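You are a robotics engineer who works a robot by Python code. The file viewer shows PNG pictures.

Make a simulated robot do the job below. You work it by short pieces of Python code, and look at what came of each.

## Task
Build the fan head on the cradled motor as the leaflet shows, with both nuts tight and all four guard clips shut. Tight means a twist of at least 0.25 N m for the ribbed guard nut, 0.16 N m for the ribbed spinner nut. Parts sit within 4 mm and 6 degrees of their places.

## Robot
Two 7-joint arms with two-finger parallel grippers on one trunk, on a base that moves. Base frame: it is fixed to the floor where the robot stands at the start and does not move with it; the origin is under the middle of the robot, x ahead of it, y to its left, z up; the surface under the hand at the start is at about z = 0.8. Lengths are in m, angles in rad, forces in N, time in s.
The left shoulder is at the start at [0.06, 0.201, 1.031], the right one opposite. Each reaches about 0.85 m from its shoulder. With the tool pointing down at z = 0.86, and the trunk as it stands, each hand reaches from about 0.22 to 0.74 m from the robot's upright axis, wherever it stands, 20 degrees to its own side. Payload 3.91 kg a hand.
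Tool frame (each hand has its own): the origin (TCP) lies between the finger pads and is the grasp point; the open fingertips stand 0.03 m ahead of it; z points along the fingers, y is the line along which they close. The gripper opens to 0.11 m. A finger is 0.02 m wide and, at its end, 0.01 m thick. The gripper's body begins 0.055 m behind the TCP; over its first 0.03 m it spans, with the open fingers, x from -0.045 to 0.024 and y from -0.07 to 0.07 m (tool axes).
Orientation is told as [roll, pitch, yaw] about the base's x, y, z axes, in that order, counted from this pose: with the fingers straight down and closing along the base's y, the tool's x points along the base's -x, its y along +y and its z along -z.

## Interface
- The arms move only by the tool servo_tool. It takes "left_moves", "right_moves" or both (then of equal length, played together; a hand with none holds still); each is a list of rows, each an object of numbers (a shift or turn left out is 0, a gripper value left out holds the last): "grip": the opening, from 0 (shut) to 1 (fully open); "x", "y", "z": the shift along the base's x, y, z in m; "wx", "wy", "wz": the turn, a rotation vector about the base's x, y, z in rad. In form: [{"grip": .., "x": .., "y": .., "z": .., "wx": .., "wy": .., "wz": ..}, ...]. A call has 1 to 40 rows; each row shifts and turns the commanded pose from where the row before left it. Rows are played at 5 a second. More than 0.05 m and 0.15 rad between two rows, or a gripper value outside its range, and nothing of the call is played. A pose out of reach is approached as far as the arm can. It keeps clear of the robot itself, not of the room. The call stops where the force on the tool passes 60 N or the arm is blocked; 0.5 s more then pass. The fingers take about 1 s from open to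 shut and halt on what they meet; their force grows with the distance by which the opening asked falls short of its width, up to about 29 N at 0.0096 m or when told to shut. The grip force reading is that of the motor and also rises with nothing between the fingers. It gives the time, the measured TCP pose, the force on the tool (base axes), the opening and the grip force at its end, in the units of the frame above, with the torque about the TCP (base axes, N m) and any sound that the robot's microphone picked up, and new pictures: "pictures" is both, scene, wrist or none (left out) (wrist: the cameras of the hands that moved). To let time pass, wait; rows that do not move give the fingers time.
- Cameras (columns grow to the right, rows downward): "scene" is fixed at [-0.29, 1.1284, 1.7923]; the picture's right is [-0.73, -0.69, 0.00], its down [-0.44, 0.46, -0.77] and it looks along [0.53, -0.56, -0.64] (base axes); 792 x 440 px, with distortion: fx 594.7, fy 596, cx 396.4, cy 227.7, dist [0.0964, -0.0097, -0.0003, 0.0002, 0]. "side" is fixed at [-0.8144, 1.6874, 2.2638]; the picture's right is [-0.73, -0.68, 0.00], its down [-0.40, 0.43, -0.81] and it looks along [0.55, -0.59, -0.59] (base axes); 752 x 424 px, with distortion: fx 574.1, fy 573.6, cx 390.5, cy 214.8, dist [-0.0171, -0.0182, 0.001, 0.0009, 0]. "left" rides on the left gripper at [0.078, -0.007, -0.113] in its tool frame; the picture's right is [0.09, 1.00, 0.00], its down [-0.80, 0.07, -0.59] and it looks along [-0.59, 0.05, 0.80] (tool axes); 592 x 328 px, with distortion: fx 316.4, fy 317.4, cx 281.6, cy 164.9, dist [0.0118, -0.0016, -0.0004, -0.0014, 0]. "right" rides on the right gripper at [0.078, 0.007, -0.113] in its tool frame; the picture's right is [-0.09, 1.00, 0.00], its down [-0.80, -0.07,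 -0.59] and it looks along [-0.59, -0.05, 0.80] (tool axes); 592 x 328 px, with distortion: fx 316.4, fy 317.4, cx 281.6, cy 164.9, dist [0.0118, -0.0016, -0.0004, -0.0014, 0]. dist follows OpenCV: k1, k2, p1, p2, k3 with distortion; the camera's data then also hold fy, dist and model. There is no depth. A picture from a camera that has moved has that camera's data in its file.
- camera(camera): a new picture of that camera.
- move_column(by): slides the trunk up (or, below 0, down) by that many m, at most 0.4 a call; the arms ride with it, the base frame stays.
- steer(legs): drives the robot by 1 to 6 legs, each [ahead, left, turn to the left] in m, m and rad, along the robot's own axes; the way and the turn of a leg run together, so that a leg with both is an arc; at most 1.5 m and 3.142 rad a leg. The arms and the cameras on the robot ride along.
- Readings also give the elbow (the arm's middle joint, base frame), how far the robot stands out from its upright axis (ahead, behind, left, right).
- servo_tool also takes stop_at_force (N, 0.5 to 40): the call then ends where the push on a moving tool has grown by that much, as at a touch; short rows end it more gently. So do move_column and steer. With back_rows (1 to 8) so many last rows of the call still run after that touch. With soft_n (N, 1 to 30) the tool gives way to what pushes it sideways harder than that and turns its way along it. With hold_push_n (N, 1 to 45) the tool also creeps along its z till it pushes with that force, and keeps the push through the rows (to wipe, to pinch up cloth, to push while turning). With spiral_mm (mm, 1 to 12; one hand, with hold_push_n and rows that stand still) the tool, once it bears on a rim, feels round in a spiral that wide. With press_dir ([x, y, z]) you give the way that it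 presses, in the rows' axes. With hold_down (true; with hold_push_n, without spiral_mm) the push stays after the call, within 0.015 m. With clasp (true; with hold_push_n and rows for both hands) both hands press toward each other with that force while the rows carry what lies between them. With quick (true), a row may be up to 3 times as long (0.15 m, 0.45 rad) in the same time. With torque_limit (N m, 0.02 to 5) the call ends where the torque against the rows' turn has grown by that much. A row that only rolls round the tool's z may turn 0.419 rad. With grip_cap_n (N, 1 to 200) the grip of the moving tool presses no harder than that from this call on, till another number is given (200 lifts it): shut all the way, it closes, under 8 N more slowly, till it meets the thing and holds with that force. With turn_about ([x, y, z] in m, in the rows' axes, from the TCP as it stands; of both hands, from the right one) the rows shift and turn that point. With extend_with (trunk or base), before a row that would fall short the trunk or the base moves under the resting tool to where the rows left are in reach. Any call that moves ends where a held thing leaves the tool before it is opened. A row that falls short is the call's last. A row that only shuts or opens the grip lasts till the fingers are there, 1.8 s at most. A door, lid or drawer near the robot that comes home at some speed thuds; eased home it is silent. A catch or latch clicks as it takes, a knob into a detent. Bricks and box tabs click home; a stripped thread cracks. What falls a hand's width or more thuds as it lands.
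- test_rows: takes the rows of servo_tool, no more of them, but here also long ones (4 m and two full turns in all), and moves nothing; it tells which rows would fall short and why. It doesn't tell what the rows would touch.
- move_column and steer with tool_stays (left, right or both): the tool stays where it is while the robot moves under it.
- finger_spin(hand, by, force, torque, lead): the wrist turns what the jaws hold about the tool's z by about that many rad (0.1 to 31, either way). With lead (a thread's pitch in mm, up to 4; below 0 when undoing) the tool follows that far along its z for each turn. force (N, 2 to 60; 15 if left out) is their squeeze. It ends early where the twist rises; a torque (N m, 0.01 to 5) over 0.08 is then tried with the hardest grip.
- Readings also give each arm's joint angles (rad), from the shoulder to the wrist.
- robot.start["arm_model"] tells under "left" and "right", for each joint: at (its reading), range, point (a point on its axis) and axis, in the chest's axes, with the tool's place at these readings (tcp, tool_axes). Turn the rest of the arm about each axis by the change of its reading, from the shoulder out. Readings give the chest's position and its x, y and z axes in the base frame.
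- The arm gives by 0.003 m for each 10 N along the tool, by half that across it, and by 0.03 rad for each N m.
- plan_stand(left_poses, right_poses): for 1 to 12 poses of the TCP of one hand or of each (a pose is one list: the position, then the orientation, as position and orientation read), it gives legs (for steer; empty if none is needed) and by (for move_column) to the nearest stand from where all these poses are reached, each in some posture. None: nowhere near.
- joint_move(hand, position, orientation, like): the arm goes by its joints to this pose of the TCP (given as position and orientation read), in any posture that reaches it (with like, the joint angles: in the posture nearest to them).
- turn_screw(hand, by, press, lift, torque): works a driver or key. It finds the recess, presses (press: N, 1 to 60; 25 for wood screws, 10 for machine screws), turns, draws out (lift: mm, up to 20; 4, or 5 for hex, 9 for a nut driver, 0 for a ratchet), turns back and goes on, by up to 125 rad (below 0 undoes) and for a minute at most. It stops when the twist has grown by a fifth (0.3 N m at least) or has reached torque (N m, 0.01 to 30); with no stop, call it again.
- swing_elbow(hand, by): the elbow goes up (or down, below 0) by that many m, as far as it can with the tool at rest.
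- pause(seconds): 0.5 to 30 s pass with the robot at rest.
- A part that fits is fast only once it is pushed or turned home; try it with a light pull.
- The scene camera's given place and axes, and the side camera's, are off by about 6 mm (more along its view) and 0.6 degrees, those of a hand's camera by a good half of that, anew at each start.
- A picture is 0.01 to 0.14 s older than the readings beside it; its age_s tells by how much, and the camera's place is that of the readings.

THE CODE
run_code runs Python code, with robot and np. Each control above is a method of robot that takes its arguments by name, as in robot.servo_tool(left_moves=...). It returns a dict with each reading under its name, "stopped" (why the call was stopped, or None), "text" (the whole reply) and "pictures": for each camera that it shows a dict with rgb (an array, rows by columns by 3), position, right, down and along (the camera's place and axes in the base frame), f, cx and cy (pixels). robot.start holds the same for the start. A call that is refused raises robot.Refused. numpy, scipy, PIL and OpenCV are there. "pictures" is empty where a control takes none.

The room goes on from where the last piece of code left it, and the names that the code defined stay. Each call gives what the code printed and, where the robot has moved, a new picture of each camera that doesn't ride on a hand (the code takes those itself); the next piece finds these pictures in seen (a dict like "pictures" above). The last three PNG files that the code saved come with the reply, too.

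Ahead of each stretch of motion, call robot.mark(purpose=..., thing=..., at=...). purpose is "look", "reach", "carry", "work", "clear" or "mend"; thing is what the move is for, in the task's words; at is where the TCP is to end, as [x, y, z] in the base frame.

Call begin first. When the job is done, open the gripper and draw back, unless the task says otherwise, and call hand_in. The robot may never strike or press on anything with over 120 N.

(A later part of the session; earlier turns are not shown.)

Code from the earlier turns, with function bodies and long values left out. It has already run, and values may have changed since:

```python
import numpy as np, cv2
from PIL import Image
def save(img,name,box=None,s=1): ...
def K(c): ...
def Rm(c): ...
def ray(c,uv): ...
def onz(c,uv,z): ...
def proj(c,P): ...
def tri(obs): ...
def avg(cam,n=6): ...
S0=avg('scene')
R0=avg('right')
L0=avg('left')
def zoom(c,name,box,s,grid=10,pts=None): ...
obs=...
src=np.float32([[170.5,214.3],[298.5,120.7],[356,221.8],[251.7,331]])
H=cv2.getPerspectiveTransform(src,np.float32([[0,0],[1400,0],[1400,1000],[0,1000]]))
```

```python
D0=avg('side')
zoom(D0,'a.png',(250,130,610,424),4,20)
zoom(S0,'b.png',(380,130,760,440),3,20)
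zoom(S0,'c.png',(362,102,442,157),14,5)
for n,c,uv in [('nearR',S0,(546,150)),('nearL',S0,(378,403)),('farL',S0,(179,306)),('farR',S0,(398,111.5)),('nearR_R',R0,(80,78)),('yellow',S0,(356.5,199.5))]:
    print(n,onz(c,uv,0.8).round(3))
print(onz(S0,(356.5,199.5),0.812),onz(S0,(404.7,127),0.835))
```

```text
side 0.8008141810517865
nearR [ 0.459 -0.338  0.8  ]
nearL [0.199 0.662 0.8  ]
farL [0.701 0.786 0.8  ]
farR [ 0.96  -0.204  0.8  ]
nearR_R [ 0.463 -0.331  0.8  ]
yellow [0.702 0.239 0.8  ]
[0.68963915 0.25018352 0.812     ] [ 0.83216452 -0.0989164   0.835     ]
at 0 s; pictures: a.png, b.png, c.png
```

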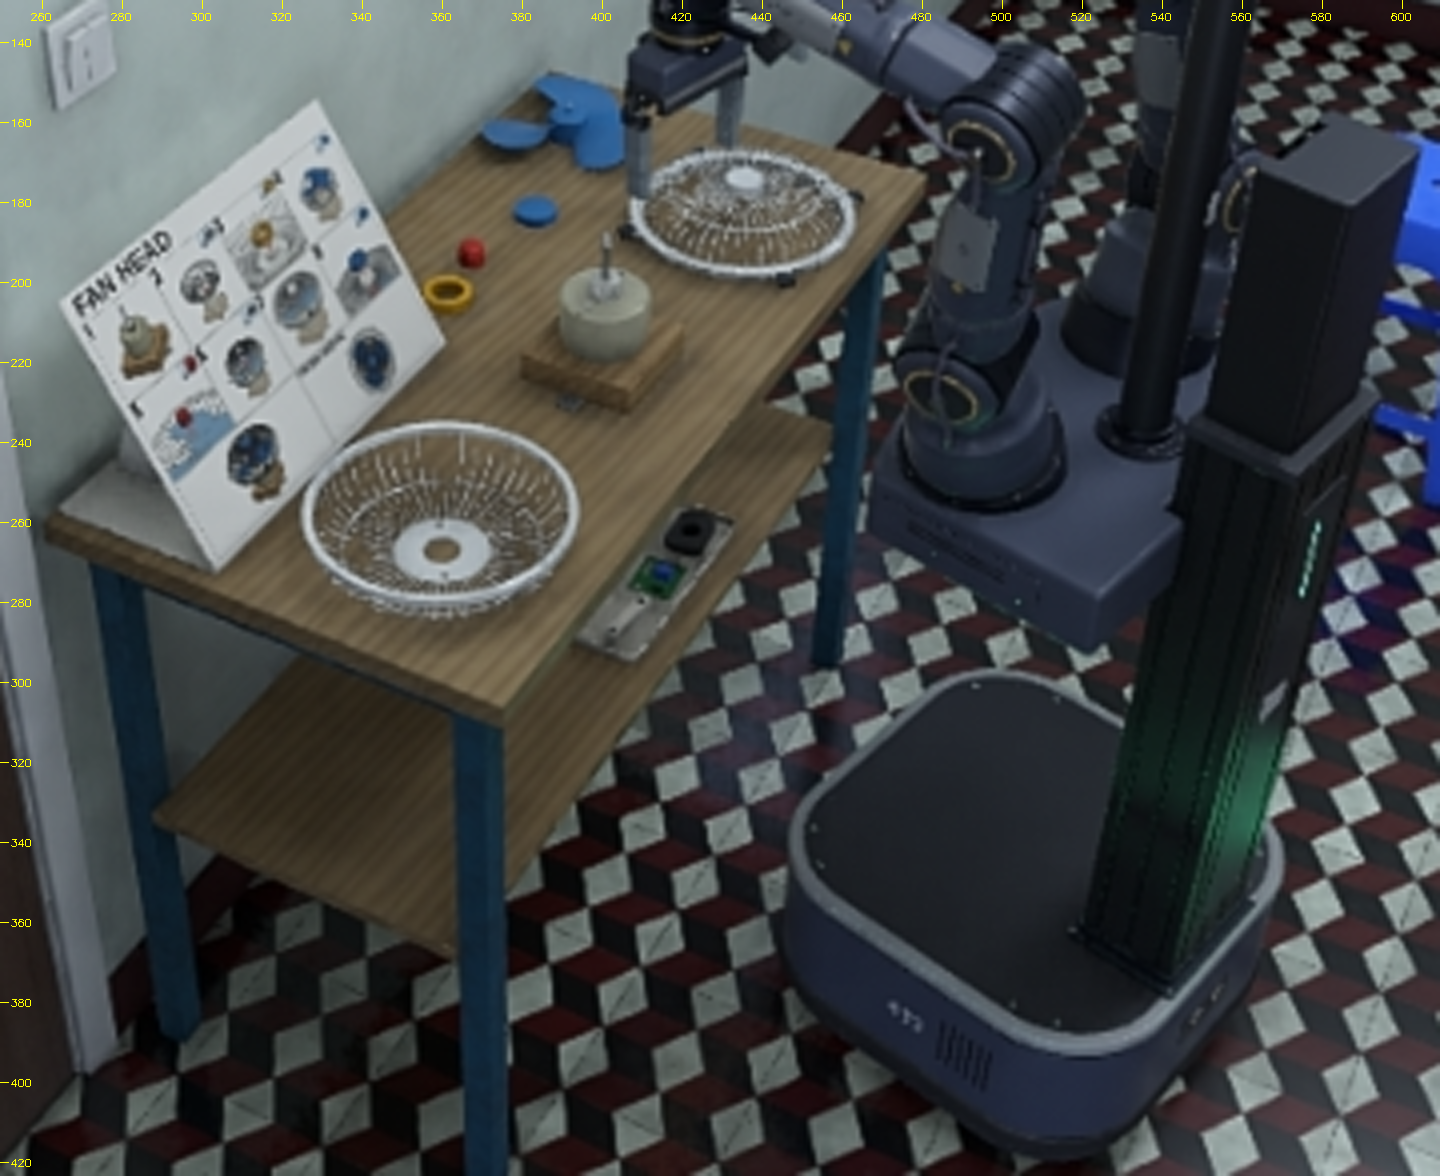

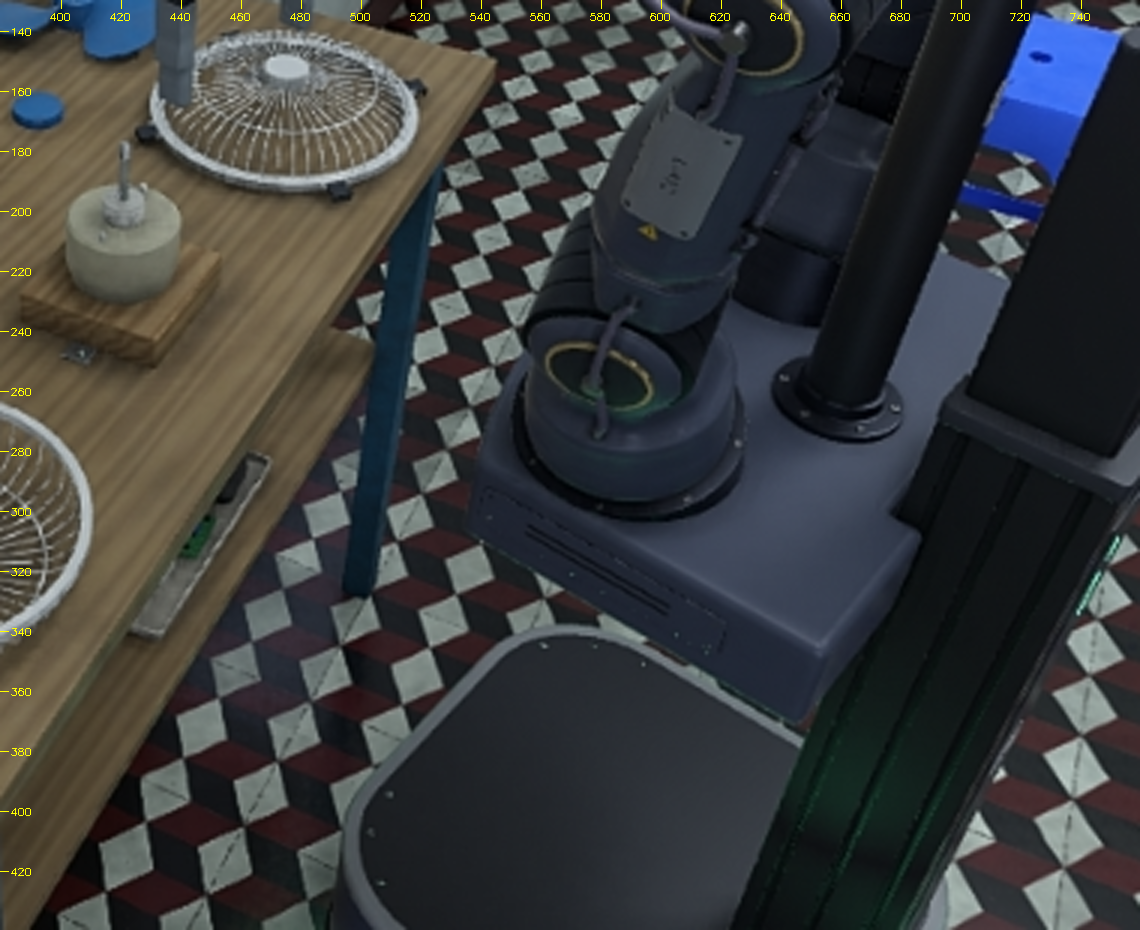

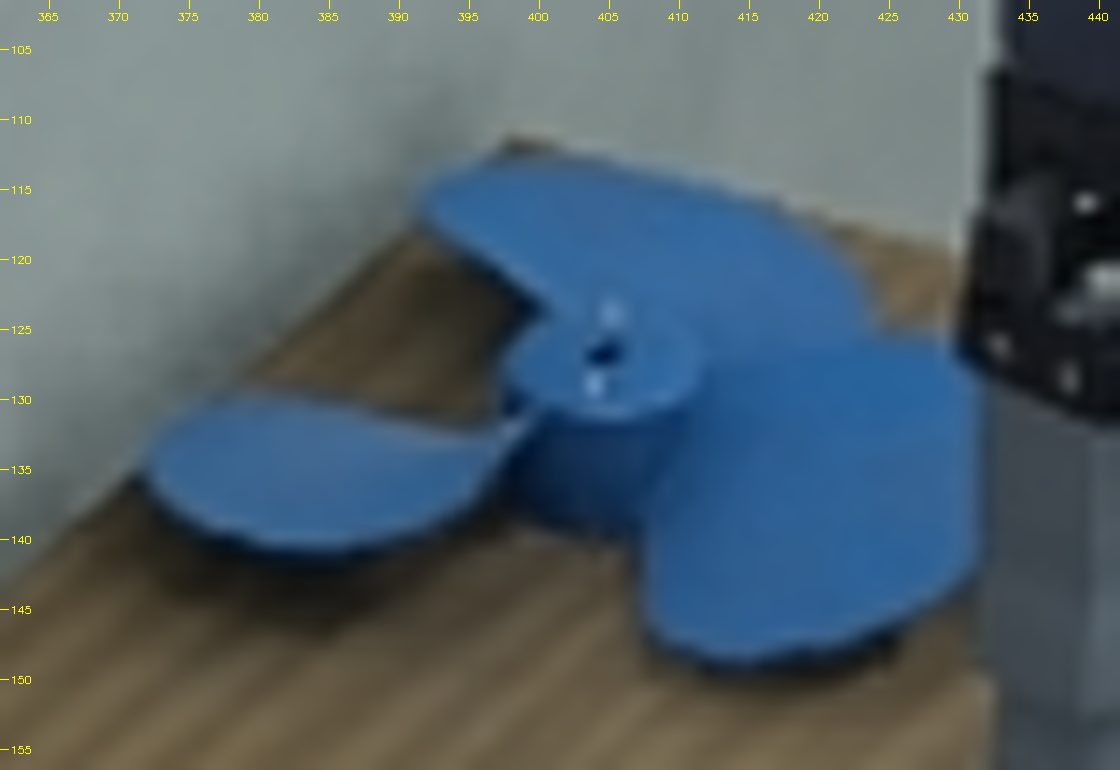

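```python
def onplane(c,uv,n,d0):
    d=ray(c,uv);o=np.array(c['position']);n=np.array(n);return o+d*(d0-n@o)/(n@d)
th=np.radians(14.5);U=np.array([np.cos(th),np.sin(th),0]);V=np.array([-np.sin(th),np.cos(th),0])
print('edge u',U@[0.459,-0.338,0],U@[0.199,0.662,0],'v',V@[0.459,-0.338,0],V@[0.199,0.662,0])
print('leg foot',onz(D0,(456,295),0),onz(S0,(499,328),0), onz(D0,(295,388),0))
print('shelf',tri([(D0,(457,237)),(S0,(504,244))]), onplane(D0,(288,334),V,0.555),onplane(S0,(240,411),V,0.555))
print('shelf edge',[onplane(S0,(440,326),U,u).round(3) for u in (0.37,0.39,0.41)])
print('base top',onplane(D0,(520,391),[0,1,0],0.25),onplane(D0,(480,375),[0,1,0],0.26), tri([(D0,(493.5,300.5)),(S0,(561,344.5))]),tri([(D0,(453,336)),(S0,(503.5,407))]))
print('plate',tri([(D0,(524,276)),(S0,(654,345))]),tri([(D0,(468,247)),(S0,(540,283))]),tri([(D0,(467,262)),(S0,(536,307))]))
print(robot.plan_stand(left_poses=[[0.40,0.43,0.87,0,0,0],[0.487,0.22,0.92,0,0,0],[0.69,0.25,0.83,0,0,0],[0.724,0.177,0.83,0,0,0]],right_poses=[[0.832,-0.1,0.84,0,0,0],[0.487,0.22,0.95,0,0,0],[0.56,-0.1,0.87,0,0,0]])['text'])
```

```text
edge u 0.35975132556315026 0.3584129431192837 v -0.44215832430878904 0.5910881171234735
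leg foot [ 0.52292953 -0.28814287  0.        ] [ 0.48730258 -0.28068641  0.        ] [0.69327905 0.73657631 0.        ]
shelf (array([ 0.43140585, -0.12112786,  0.56485673]), [array([ 0.6, -0.7]), array([-1. ,  1.1])]) [0.66726976 0.74582737 0.4005519 ] [0.64548331 0.74019301 0.40329592]
shelf edge [array([0.288, 0.364, 0.703]), array([0.319, 0.322, 0.644]), array([0.351, 0.281, 0.584])]
base top [-0.19621959  0.25        0.31025848] [-0.00908892  0.26        0.26070603] (array([ 0.15894096, -0.06963737,  0.35963019]), [array([ 0.6, -0.5]), array([-1. ,  0.8])]) (array([0.16068998, 0.23061892, 0.35798019]), [array([ 1.4, -0.6]), array([-2.2,  0.9])])
plate (array([-0.13910786,  0.28582116,  0.92666024]), [array([-0.1,  0.1]), array([ 0.2, -0.2])]) (array([0.08976145, 0.3036773 , 0.93965399]), [array([-0.1,  0.1]), array([ 0.2, -0.2])]) (array([0.08979462, 0.2994126 , 0.86560956]), [array([-0.,  0.]), array([ 0., -0.])])
legs: [[0.225, 0.0, 0.0], [0.0, 0.0, 0.262]]
by: 0.1
at 0 s; pictures: scene, side
```

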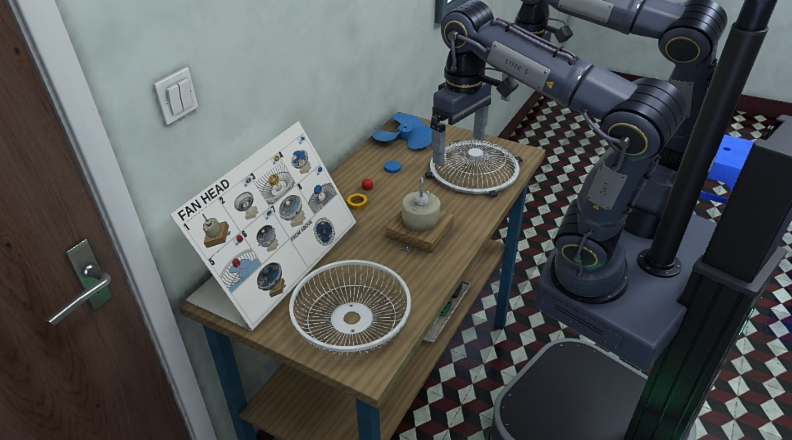

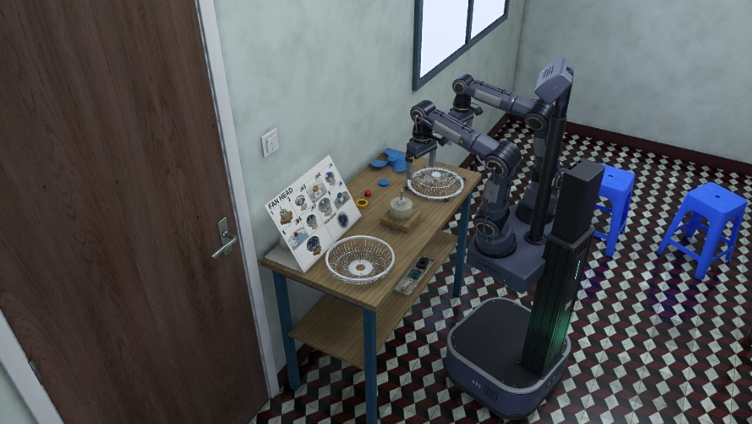

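```python
from scipy.spatial.transform import Rotation as Rot, Slerp
from scipy.optimize import least_squares
RB=np.diag([-1.,1,-1])
def Rtool(o): return Rot.from_euler('xyz',o).as_matrix()@RB
ST=dict(robot.start)
def upd(r,show=True,hands=('left','right')):
    for k,v in r.items():
        if k not in('pictures',): ST[k]=v
    if show:
        print('t',r.get('t'),'stopped:',r.get('stopped'))
        for h in hands:
            if h+'_position' in r: print(' ',h,r[h+'_position'],r[h+'_orientation'],'F',r[h+'_contact_force'],'T',r[h+'_ft_torque'],'w',r[h+'_gripper_width'],'gf',r[h+'_grasp_force'],'q',r[h+'_joint angles'])
        known=('t:','left_','right_','trunk travel','robot x','stands out','chest ')
        for l in r['text'].split('\n'):
            if not l.startswith(known): print('  >',l)
    return r
def tag(c,h):
    c['hand']=h;c['tp']=np.array(ST[h+'_position'],float);c['tR']=Rtool(ST[h+'_orientation']);return c
tag(L0,'left');tag(R0,'right')
robot.mark(purpose='reach',thing='rear guard',at=[0.34,0.40,1.21])
r=upd(robot.steer(legs=[[0.15,0.019,0.253]]))
print(r['robot x, y, heading'],r['chest position'])
def shot(h,n=4):
    ps=[robot.camera(camera=h)['pictures'][h] for i in range(n)]
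    c=dict(ps[-1]); c['rgb']=np.mean([p['rgb'].astype(float) for p in ps],0).round().astype(np.uint8)
    if h in('left','right'): tag(c,h)
    return c
L1=shot('left');R1=shot('right')
save(L1,'a.png',None,2);save(R1,'b.png',None,2)
```

```text
t 1.7 stopped: None
  left [0.3468, 0.436, 1.213] [-0.001, 0.003, 0.245] F [-0.2, -0.2, -0.4] T [-0.02, 0.02, -0.01] w 0.1099 gf 0.1 q [0.23, -0.216, 0.187, 1.52, -0.318, 1.806, -0.126]
  right [0.5117, 0.1296, 1.1814] [-0.002, 0.0, 0.245] F [-0.5, -0.8, 0.3] T [0.04, 0.04, -0.03] w 0.1099 gf 0.0 q [1.634, -0.761, 1.759, 1.306, 0.403, 1.717, 0.218]
[0.1419, 0.0376, 0.247] [0.1461, 0.0392, 1.0294]
at 2 s; pictures: scene, side, a.png, b.png
```

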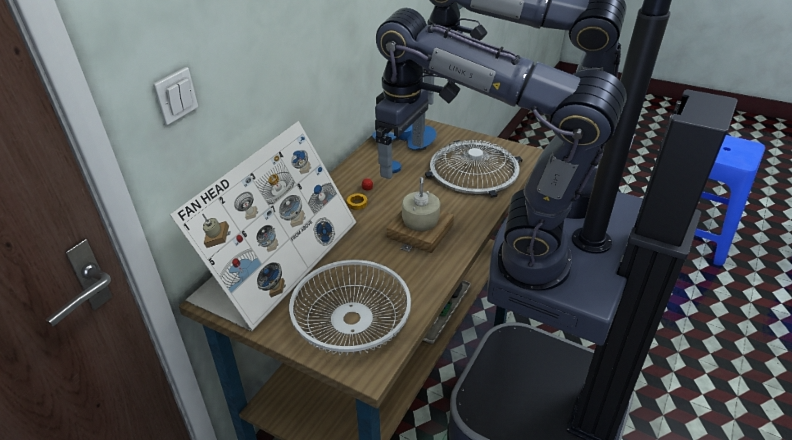

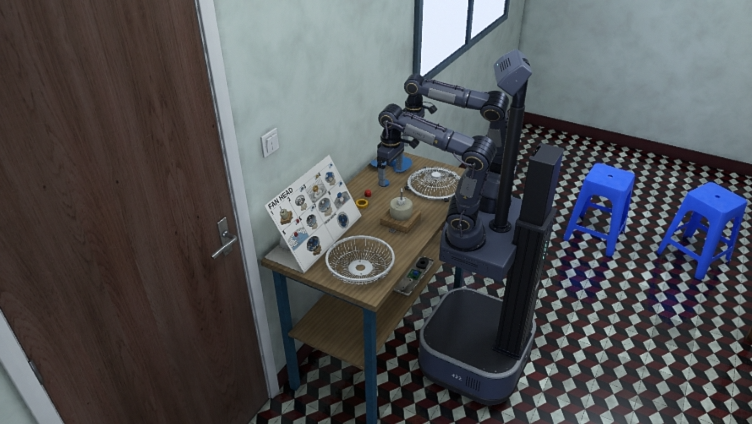

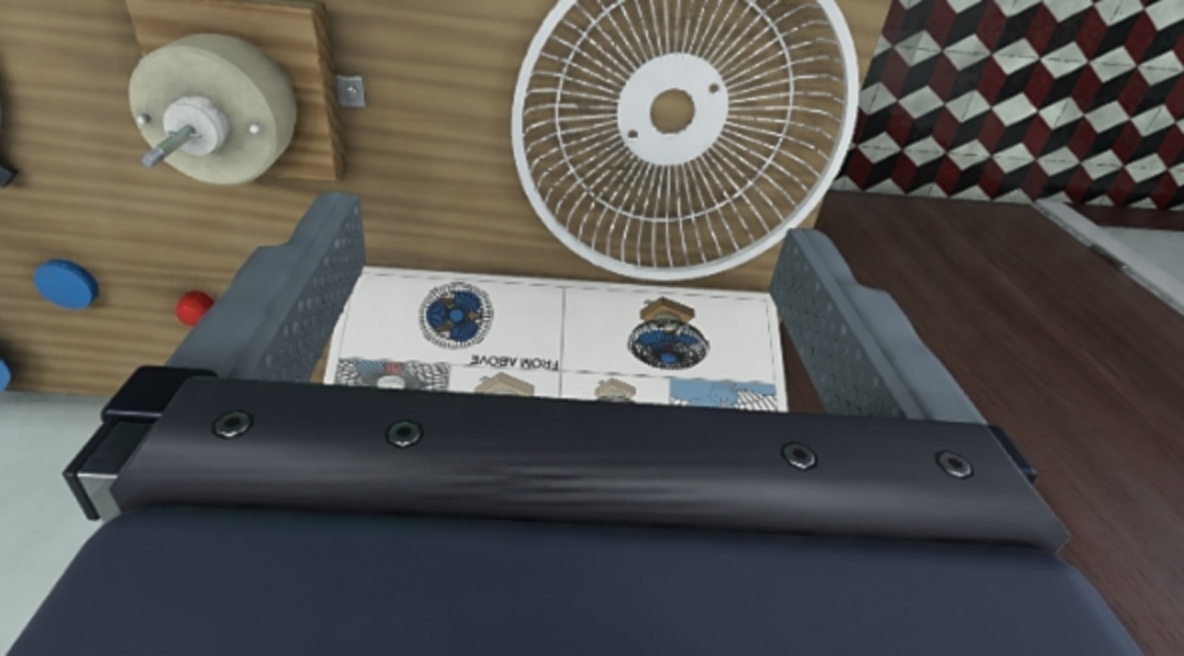

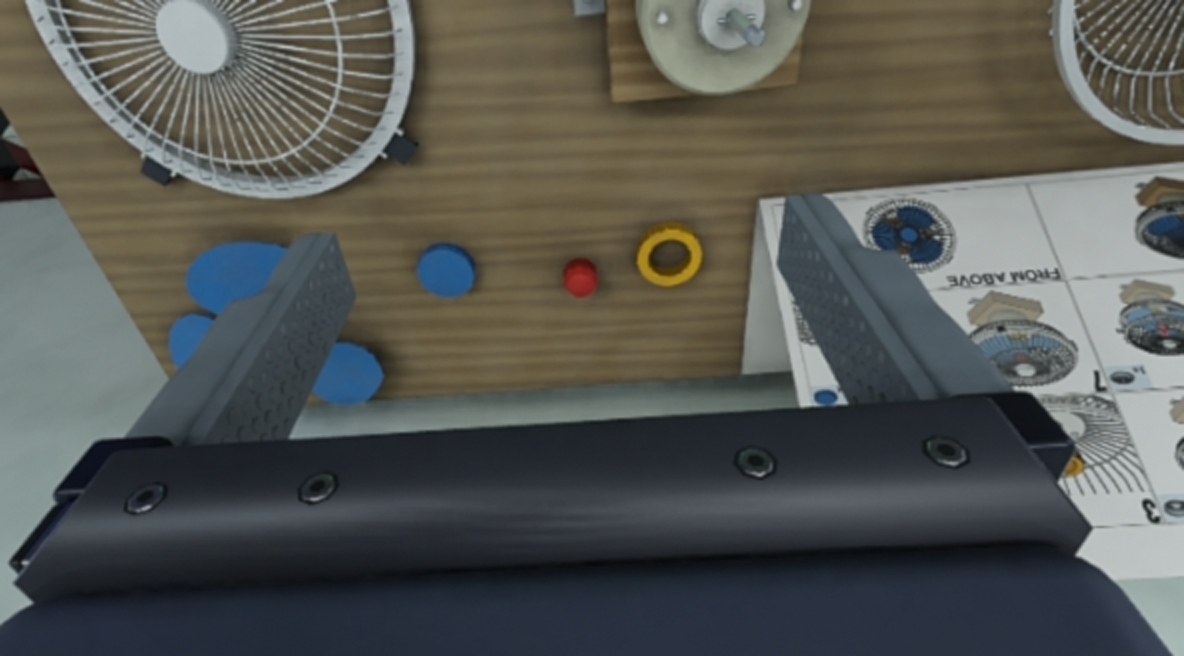

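```python
L1=shot('left',10);R1=shot('right',8)
zoom(L1,'a.png',(55,0,195,100),10,5)
zoom(L1,'b.png',(250,0,440,190),6)
a=zoom(R1,None,(280,0,420,60),10,5);b=zoom(R1,None,(200,95,400,158),7,10)
save(np.vstack([a,b]),'c.png')
```

```text
at 2 s; pictures: a.png, b.png, c.png
```

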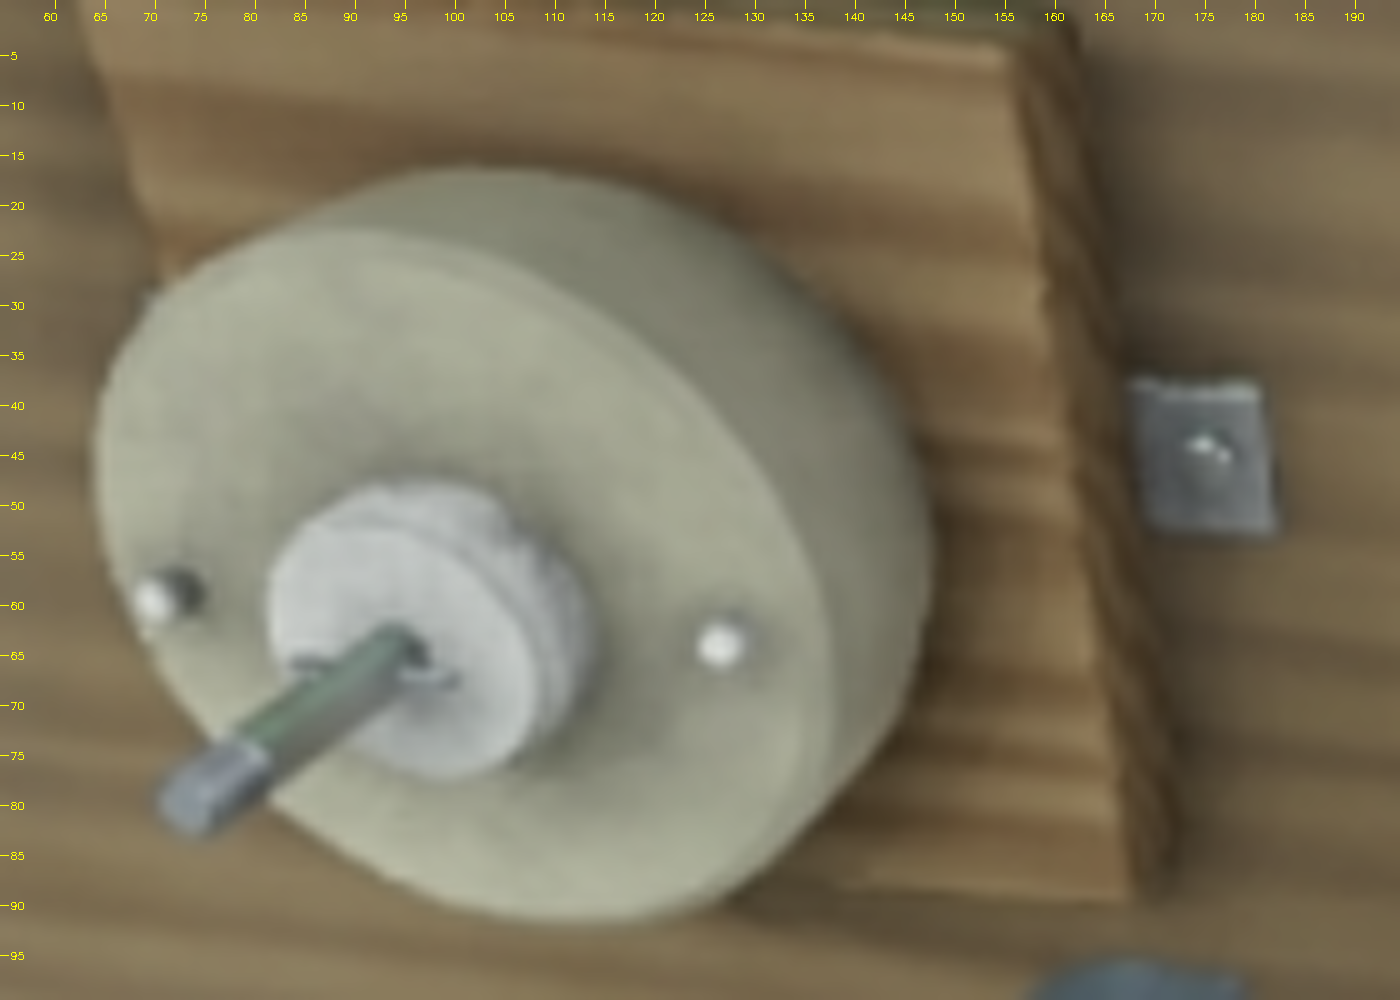

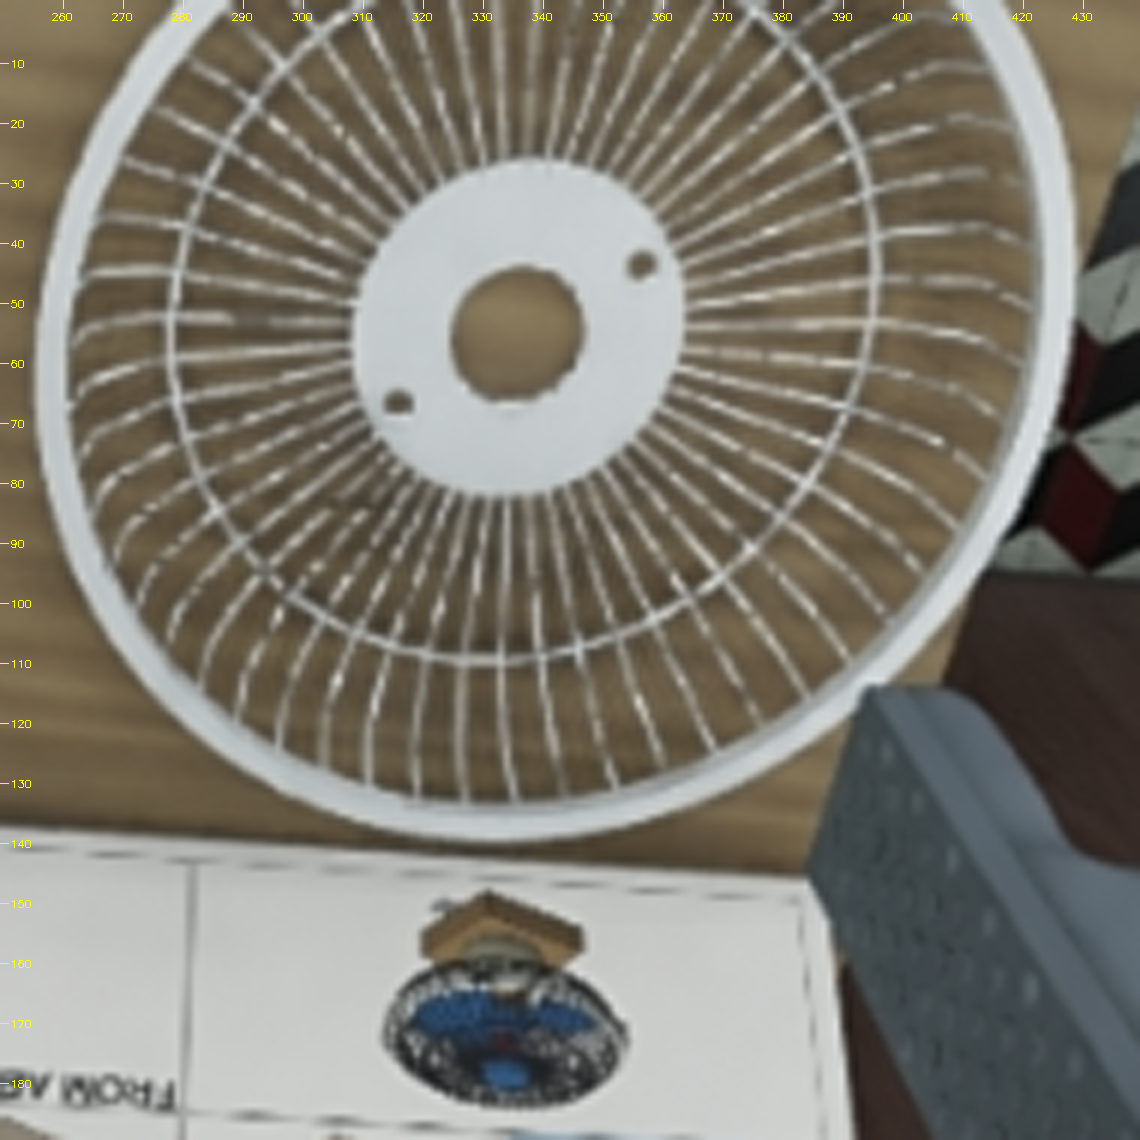

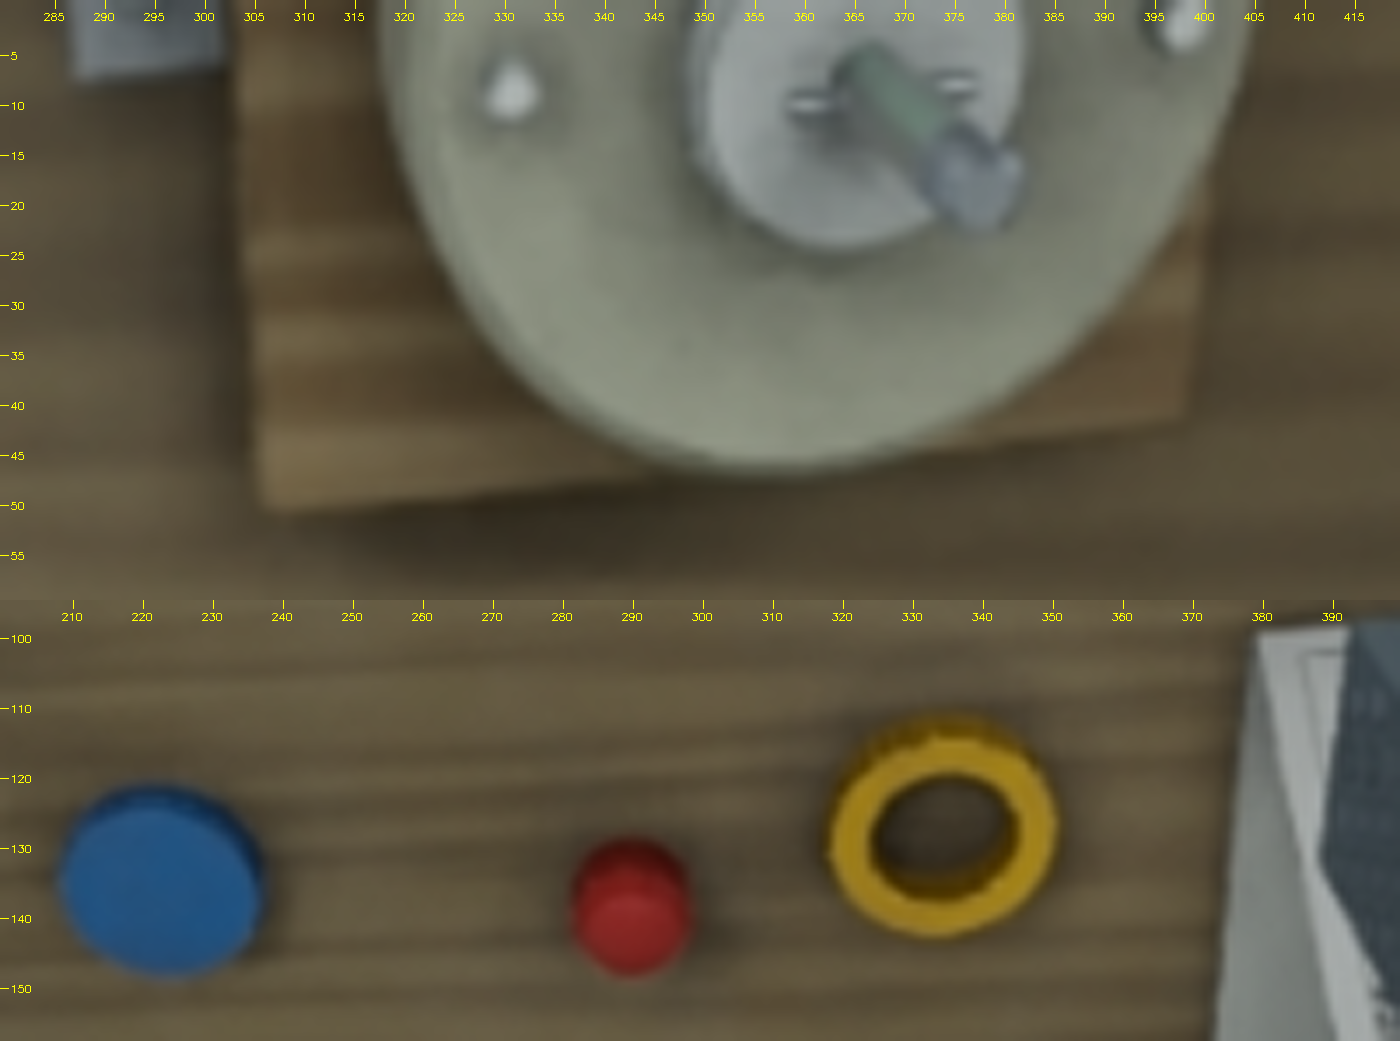

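```python
from scipy.ndimage import map_coordinates, gaussian_filter
S0['hand']='scene'
PAR={};PRI={}
def par(n,v,s=None):
    PAR[n]=np.atleast_1d(np.array(v,float)).copy()
    if s is not None: PRI[n]=(PAR[n].copy(),np.ones_like(PAR[n])*np.array(s))
par('cam_left',np.zeros(6),[.004]*3+[.0025]*3);par('cam_right',np.zeros(6),[.004]*3+[.0025]*3);par('cam_scene',np.zeros(6),[.008]*3+[.006,.006,.012])
PICS={}
def reg(n,c,s=(.0007,.0003)):
    PICS[n]=c;c['name']=n;c['R']=Rm(c)
    if c['hand']!='scene': par('pic_'+n,np.zeros(6),[s[0]]*3+[s[1]]*3)
for n,c in dict(L0=L0,R0=R0,L1=L1,R1=R1,S0=S0).items(): reg(n,c,(.001,.001) if n in('L0','R0') else (.0007,.0003))
def cc(c,P=None,nopic=False):
    P=P or PAR
    d=P['cam_'+c['hand']].copy()
    if not nopic and 'pic_'+c.get('name','') in P: d=d+P['pic_'+c['name']]
    R=c['R'] if 'R' in c else Rm(c)
    R2=Rot.from_rotvec(d[:3]).as_matrix().T@R
    o=dict(c);o['position']=np.array(c['position'])+R.T@d[3:];o['right'],o['down'],o['along']=R2;o['R']=R2
    return o
def fproj(c,X):
    Q=(np.atleast_2d(X)-c['position'])@c['R'].T
    x=Q[:,0]/Q[:,2];y=Q[:,1]/Q[:,2];k1,k2,p1,p2,k3=c['dist'];r2=x*x+y*y;g=1+k1*r2+k2*r2*r2
    return np.c_[c['f']*(x*g+2*p1*x*y+p2*(r2+2*x*x))+c['cx'],c['fy']*(y*g+p1*(r2+2*y*y)+2*p2*x*y)+c['cy']]
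for c in (L0,R0):
    for sy in(-1,1):
        print(c['name'],sy,[fproj(cc(c),c['tp']+c['tR']@np.array([sx*.01,sy*.055,.03])).round(1) for sx in(1,-1)])
a=zoom(L1,None,(130,85,200,195),8,5);b=zoom(L1,None,(375,100,445,210),8,5);save(np.hstack([a,b]),'a.png')
a=zoom(R1,None,(125,105,195,215),8,5);b=zoom(R1,None,(380,90,450,200),8,5);save(np.hstack([a,b]),'b.png')
```

```text
L0 -1 [array([[168.9,  95.2]]), array([[173.6, 131. ]])]
L0 1 [array([[390.2, 113.5]]), array([[379.4, 146.7]])]
R0 -1 [array([[169.7, 111.1]]), array([[180.9, 145. ]])]
R0 1 [array([[394.2,  92.7]]), array([[389.4, 129. ]])]
at 2 s; pictures: a.png, b.png
```

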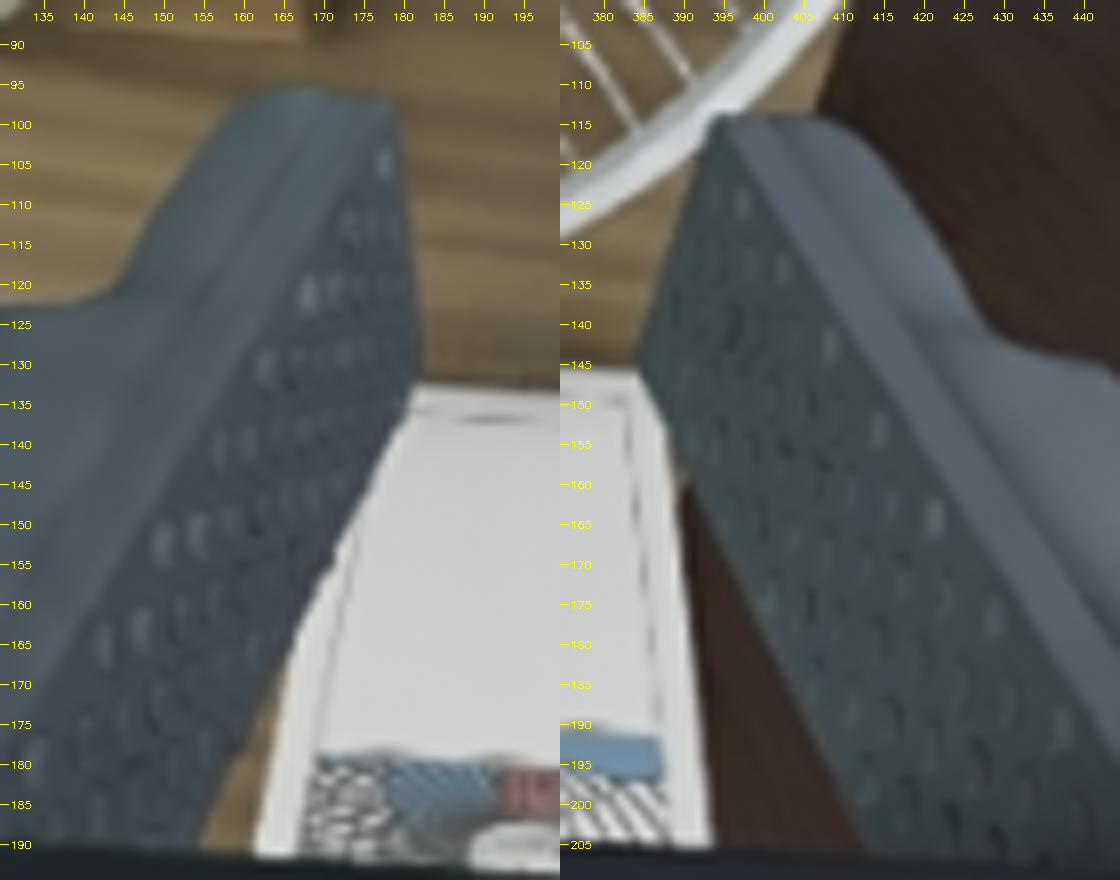

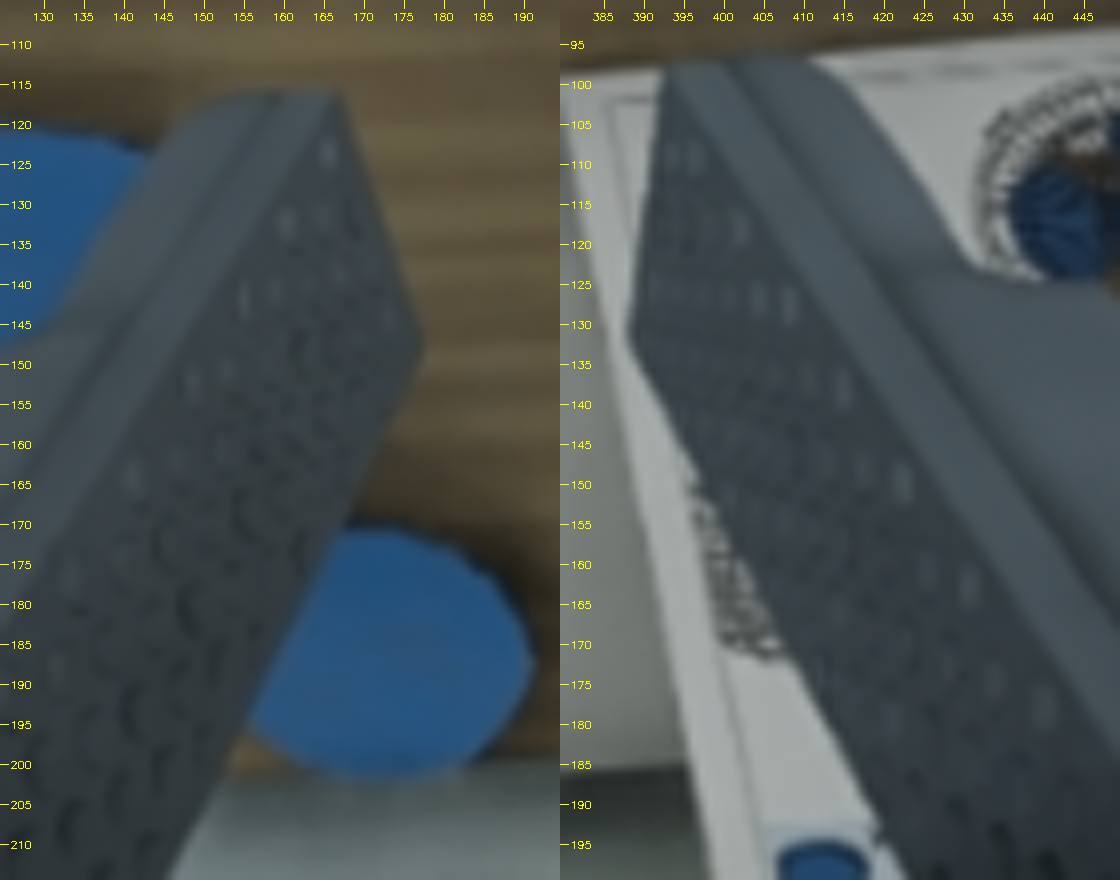

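```python
OBS=[]  # (kind,picname,fn,data,sigma,label)
def addpt(pic,fn,uv,s=.4,label=''): OBS.append(('pt',pic,fn,np.array(uv,float),s,label))
par('fing',[.01,.055,.03],[.0005,.0003,.0005])
for n,pts in {'L1':[(179.3,97.6),(182.7,131.3),(393.3,113.8),(384.0,145.4)],'R1':[(167.0,115.8),(177.8,148.3),(392.7,97.3),(387.9,131.5)]}.items():
    for (sy,sx),uv in zip([(-1,1),(-1,-1),(1,1),(1,-1)],pts):
        OBS.append(('fing',n,(lambda P,n=n,sx=sx,sy=sy:PICS[n]['tp']+PICS[n]['tR']@(P['fing']*[sx,sy,1])),np.array(uv),.4,'fing'))
def basis(n):
    n=np.array(n,float);n=n/np.linalg.norm(n);a=np.array([1.,0,0]);a=a-n*(a@n);a/=np.linalg.norm(a);return a,np.cross(n,a),n
def cpts(circ,ang):
    C,r,n=circ;a,b,n=basis(n);return C+r*(np.outer(np.cos(ang),a)+np.outer(np.sin(ang),b))
def rays(c,uvs):
    p=cv2.undistortPoints(np.array(uvs,float).reshape(-1,1,2),K(c),np.array(c['dist'],float))[:,0]
    return np.c_[p,np.ones(len(p))]
def cres(c,circ,uv,rc):
    C,r,n=circ;a,b,n=basis(n);d=rc@c['R'];X=c['position']+d*(((C-c['position'])@n)/(d@n))[:,None]-C
    ang=np.arctan2(X@b,X@a);p=fproj(c,cpts(circ,ang));t=fproj(c,cpts(circ,ang+1e-3))-p;t/=np.linalg.norm(t,axis=1)[:,None]
    return (uv-p)[:,0]*t[:,1]-(uv-p)[:,1]*t[:,0]
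def resid(P,obs,detail=False):
    out=[];cache={}
    for kind,pic,fn,data,s,label in obs:
        key=(pic,kind=='fing')
        if key not in cache: cache[key]=cc(PICS[pic],P,kind=='fing')
        c=cache[key]
        if kind=='circ': r=cres(c,fn(P),*data)
        else: r=(fproj(c,fn(P))-data).ravel()
        if detail: print(pic,label,np.round(r,1) if kind!='circ' else ('n',len(r),'mean',r.mean().round(2),'sd',r.std().round(2)))
        out.append(r/s)
    return np.concatenate(out)
def solve(names=None,obs=None,show=True):
    obs=OBS if obs is None else obs
    names=names or list(PAR)
    sz=[len(PAR[n]) for n in names];ix=np.r_[0,np.cumsum(sz)]
    def un(x):
        P=dict(PAR)
        for i,n in enumerate(names):P[n]=x[ix[i]:ix[i+1]]
        return P
    x0=np.concatenate([PAR[n] for n in names])
    def f(x):
        P=un(x);r=resid(P,obs);r=np.sign(r)*np.sqrt(2*2.0**2*(np.sqrt(1+(r/2.0)**2)-1))
        return np.concatenate([r]+[(P[n]-PRI[n][0])/PRI[n][1] for n in names if n in PRI]+[(x-x0)*1.0])
    s=least_squares(f,x0,x_scale=1e-3,diff_step=None,max_nfev=25)
    P=un(s.x);sd=np.sqrt(np.diag(np.linalg.inv(s.jac.T@s.jac)))
    for i,n in enumerate(names):
        PAR[n]=P[n].copy()
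        if show and not n.startswith('pic_'): print(n,P[n].round(4),'+-',(sd[ix[i]:ix[i+1]]*1000).round(1))
def edges(pic,fn,arc=(0,360),n=40,w=2.5,pol=0,thr=3,ch=None,mask=None):
    c=cc(PICS[pic]);circ=fn(PAR);ang=np.radians(np.linspace(arc[0],arc[1],n,endpoint=False))
    p=fproj(c,cpts(circ,ang));t=fproj(c,cpts(circ,ang+1e-3))-p;t/=np.linalg.norm(t,axis=1)[:,None];nn=np.c_[t[:,1],-t[:,0]]
    pc=fproj(c,circ[0]);nn*=np.sign(np.sum(nn*(p-pc),1))[:,None]
    im=c['rgb'].astype(float)@np.array(ch if ch is not None else [.33,.33,.33]);H,W=im.shape
    s=np.arange(-w-.5,w+.51,.1);out=[]
    for pi,ni,ti in zip(p,nn,t):
        if not(2<pi[0]<W-3 and 2<pi[1]<H-3):continue
        if mask is not None and mask[int(round(pi[1])),int(round(pi[0]))]:continue
        v=np.mean([map_coordinates(im,[pi[1]+s*ni[1]+k*ti[1],pi[0]+s*ni[0]+k*ti[0]],order=3,mode='nearest') for k in(-.7,0,.7)],0) if False else np.mean([map_coordinates(SPL(pic,ch),[pi[1]+s*ni[1]+k*ti[1],pi[0]+s*ni[0]+k*ti[0]],order=3,prefilter=False,mode='nearest') for k in(-.7,0,.7)],0)
        g=v[10:]-v[:-10];g=np.abs(g) if pol==0 else g*pol
        i=np.argmax(g)
        if g[i]>thr and 0<i<len(g)-1: out.append(pi+ni*s[i+5])
    return np.array(out)
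from scipy.ndimage import spline_filter
_S={}
def SPL(pic,ch):
    k=(pic,tuple(ch) if ch is not None else None)
    if k not in _S:_S[k]=spline_filter(PICS[pic]['rgb'].astype(float)@np.array(ch if ch is not None else [.33,.33,.33]))
    return _S[k]
def addcirc(pic,fn,label,s=.6,uv=None,lst=None,**k):
    lst=OBS if lst is None else lst
    lst[:]=[o for o in lst if not(o[1]==pic and o[5]==label)]
    if uv is None: uv=edges(pic,fn,**k)
    uv=np.array(uv,float)
    if len(uv)>2: lst.append(('circ',pic,fn,(uv,rays(PICS[pic],uv)),s,label))
Z=np.array([0,0,1.])
par('M',[.487,.220]);par('mz',[.89,.912,.965,.9,.833]) # motor top, collar top, tip, pin top, cradle top
par('myaw',[.253]);par('mpin',[.0375]);par('mcr',[.065,.065]);par('mr',[.05,.016])
def Mp(P,u,v,z):
    a=P['myaw'][0];return np.array([P['M'][0]+u*np.cos(a)-v*np.sin(a),P['M'][1]+u*np.sin(a)+v*np.cos(a),z])
par('G',[.397,.5466,.80]);par('gyaw',[np.radians(139.5)])
def Gp(P,s): a=P['gyaw'][0];return P['G']+s*P['mpin'][0]*np.array([np.cos(a),np.sin(a),0])
F={'tip':lambda P:Mp(P,0,0,P['mz'][2]),'pinL':lambda P:Mp(P,0,P['mpin'][0],P['mz'][3]),'pinR':lambda P:Mp(P,0,-P['mpin'][0],P['mz'][3]),
'c1':lambda P:Mp(P,-P['mcr'][0],P['mcr'][1],P['mz'][4]),'c2':lambda P:Mp(P,-P['mcr'][0],-P['mcr'][1],P['mz'][4]),'c3':lambda P:Mp(P,P['mcr'][0],P['mcr'][1],P['mz'][4]),'c4':lambda P:Mp(P,P['mcr'][0],-P['mcr'][1],P['mz'][4]),
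'gc':lambda P:P['G'],'h1':lambda P:Gp(P,1),'h2':lambda P:Gp(P,-1)}
for k in ['red','badge','fhub','leaf']:
    par('p_'+k,tri(obs[k])[0]);F[k]=lambda P,k=k:P['p_'+k]
par('p_yel',[.69,.25,.812]);F['yel']=lambda P:P['p_yel']
for k,o in obs.items():
    if k in F and k!='red':
        for c,uv in o: addpt(c['name'],F[k],uv,.5 if k not in('badge','fhub','leaf') else 1.,k)
for pic,d in {'L1':dict(tip=(73.7,80),pinL=(126.5,64),pinR=(69.7,59.7),c1=(155.5,4.3),c3=(167.3,89.5),gc=(335.8,55.1),h1=(356.5,43.6),h2=(315.9,66.5),leaf=(181.2,132.3)),
 'R1':dict(tip=(377.3,18.6),pinL=(398,2),pinR=(330.7,9.1),c3=(398.2,41.4),c4=(305.6,51),badge=(222.3,136.1),yel=(334.3,128.4),leaf=(379.2,99.2)),'S0':dict(yel=(356.7,199.3),c3=(386.3,227.3))}.items():
    for k,uv in d.items(): addpt(pic,F[k],uv,.5,k)
solve();resid(PAR,OBS,True);
```

```text
cam_left [-0.004  -0.0022  0.004  -0.0017 -0.0014 -0.0043] +- [2.3 2.6 1.5 0.5 0.5 0.9]
cam_right [ 0.0005 -0.0009  0.0011  0.0025 -0.0009  0.0014] +- [2.3 2.7 1.5 0.5 0.5 0.9]
cam_scene [-0.0005 -0.0026  0.0033  0.0014 -0.0011 -0.0039] +- [3.4 3.1 3.2 4.6 4.9 7. ]
fing [0.0096 0.0549 0.03  ] +- [0.1 0.3 0.5]
M [0.4874 0.2193] +- [0.9 0.7]
mz [0.89   0.912  0.9652 0.9009 0.8331] +- [1000.  1000.     1.7    2.     2.2]
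myaw [0.2515] +- [3.1]
mpin [0.0371] +- [0.2]
mcr [0.0638 0.0642] +- [0.3 0.3]
mr [0.05  0.016] +- [1000. 1000.]
G [0.4004 0.5472 0.7958] +- [1.2 1.4 2.7]
gyaw [2.4347] +- [10.8]
p_red [0.7244 0.1773 0.8114] +- [1000. 1000. 1000.]
p_badge [0.7397 0.059  0.8105] +- [3.5 1.6 4.8]
p_fhub [ 0.5583 -0.1002  0.8592] +- [3.  2.8 4.7]
p_leaf [0.635  0.3158 0.7976] +- [2.  1.4 3.6]
p_yel [0.6928 0.2505 0.8122] +- [2.2 1.3 3.2]
L1 fing [-0.4  0. ]
L1 fing [ 0.2 -0.4]
L1 fing [0.5 0.4]
L1 fing [-0.4 -0.1]
R1 fing [-0.1 -0.1]
R1 fing [ 0.2 -0.1]
R1 fing [-0.2 -0.2]
R1 fing [0.2 0.5]
L0 tip [-0.1 -0. ]
R0 tip [-0.  -0.2]
S0 tip [0.2 0.3]
L0 pinL [ 0.2 -0. ]
R0 pinL [0.4 0.2]
S0 pinL [ 0.1 -0.6]
R0 pinR [-0.   0.1]
S0 pinR [-0.3  0. ]
L0 c1 [0.  0.1]
R0 c1 [-0.   0.1]
S0 c1 [0.2 0.7]
L0 c2 [-0.1  0.1]
R0 c2 [-0.5  0.2]
S0 c2 [ 0.1 -0.1]
L0 gc [-0.1  0. ]
S0 gc [-0.  0.]
L0 h1 [-0.   0.1]
S0 h1 [ 0.  -0.1]
L0 h2 [-0.1 -0.1]
S0 h2 [0. 0.]
R0 badge [-0.1  0. ]
S0 badge [0.1 0. ]
R0 fhub [ 0.  -0.4]
S0 fhub [-0.3  0.5]
L0 fhub [-0.3  0.6]
L0 leaf [ 2.5 -0.9]
R0 leaf [-0.5 -1.9]
S0 leaf [-1.6  1.6]
L1 tip [-0.3 -0.1]
L1 pinL [0.2 0.1]
L1 pinR [ 0.4 -0.1]
L1 c1 [-0.2  0.2]
L1 c3 [0.6 0.2]
L1 gc [0.1 0.1]
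L1 h1 [ 0.  -0.1]
L1 h2 [ 0.2 -0. ]
L1 leaf [-4.6 -0. ]
R1 tip [ 0.5 -0.1]
R1 pinL [-0.3 -0.2]
R1 pinR [-0.2 -0.1]
R1 c3 [-0.5  0.2]
R1 c4 [ 0.2 -0.3]
R1 badge [0. 0.]
R1 yel [-0. -0.]
R1 leaf [0.4 0.4]
S0 yel [-0. -0.]
S0 c3 [ 0.  -0.8]
at 2 s; pictures: none, as the robot has not moved
```

```python
OBS[:]=[o for o in OBS if o[5]!='leaf'];PAR.pop('p_leaf');PAR.pop('p_red')
# initial rim guess
for z in (0.84,0.85,0.86):
    print(z,[np.linalg.norm(onz(cc(c),uv,z)[:2]-PAR['G'][:2]).round(4) for c,uv in [(L1,(255.3,60)),(L1,(428.7,38)),(L1,(332,139.6)),(L0,(324.6,97)),(L0,(493.5,60)),(S0,(353,259.2)),(S0,(288.5,307)),(S0,(410.3,302))]])
par('grim',[.118,.11,.055]);par('gpl',[.044,.0175]);par('gring',[.085,.012])
C={}
C['rimo']=lambda P:(P['G']+Z*P['grim'][2],P['grim'][0],Z)
C['rimi']=lambda P:(P['G']+Z*P['grim'][2],P['grim'][1],Z)
C['plate']=lambda P:(P['G'],P['gpl'][0],Z)
C['hole']=lambda P:(P['G'],P['gpl'][1],Z)
C['mtop']=lambda P:(Mp(P,0,0,P['mz'][0]),P['mr'][0],Z)
C['collar']=lambda P:(Mp(P,0,0,P['mz'][1]),P['mr'][1],Z)
def over(pic,names,box,s,name=None,extra=None):
    c=cc(PICS[pic]);pts=[fproj(c,cpts((C[n] if isinstance(n,str) else n)(PAR),np.linspace(0,2*np.pi,60,endpoint=False))) for n in names]
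    if extra is not None: pts.append(fproj(c,np.array(extra)))
    return zoom(c,name,box,s,10,np.vstack(pts))
over('L1',['rimo','rimi','plate','hole'],(250,0,440,150),6,'a.png');over('S0',['rimo','rimi','plate','hole'],(280,245,425,365),8,'b.png');over('R0',['mtop','collar'],(390,30,500,130),8,'c.png');
```

```text
0.84 [np.float64(0.1316), np.float64(0.1335), np.float64(0.1375), np.float64(0.1294), np.float64(0.1352), np.float64(0.1428), np.float64(0.1336), np.float64(0.1311)]
0.85 [np.float64(0.1309), np.float64(0.13), np.float64(0.1312), np.float64(0.1304), np.float64(0.1301), np.float64(0.1318), np.float64(0.1321), np.float64(0.1309)]
0.86 [np.float64(0.1304), np.float64(0.1267), np.float64(0.125), np.float64(0.1315), np.float64(0.1253), np.float64(0.1209), np.float64(0.1313), np.float64(0.1313)]
at 2 s; pictures: a.png, b.png, c.png
```

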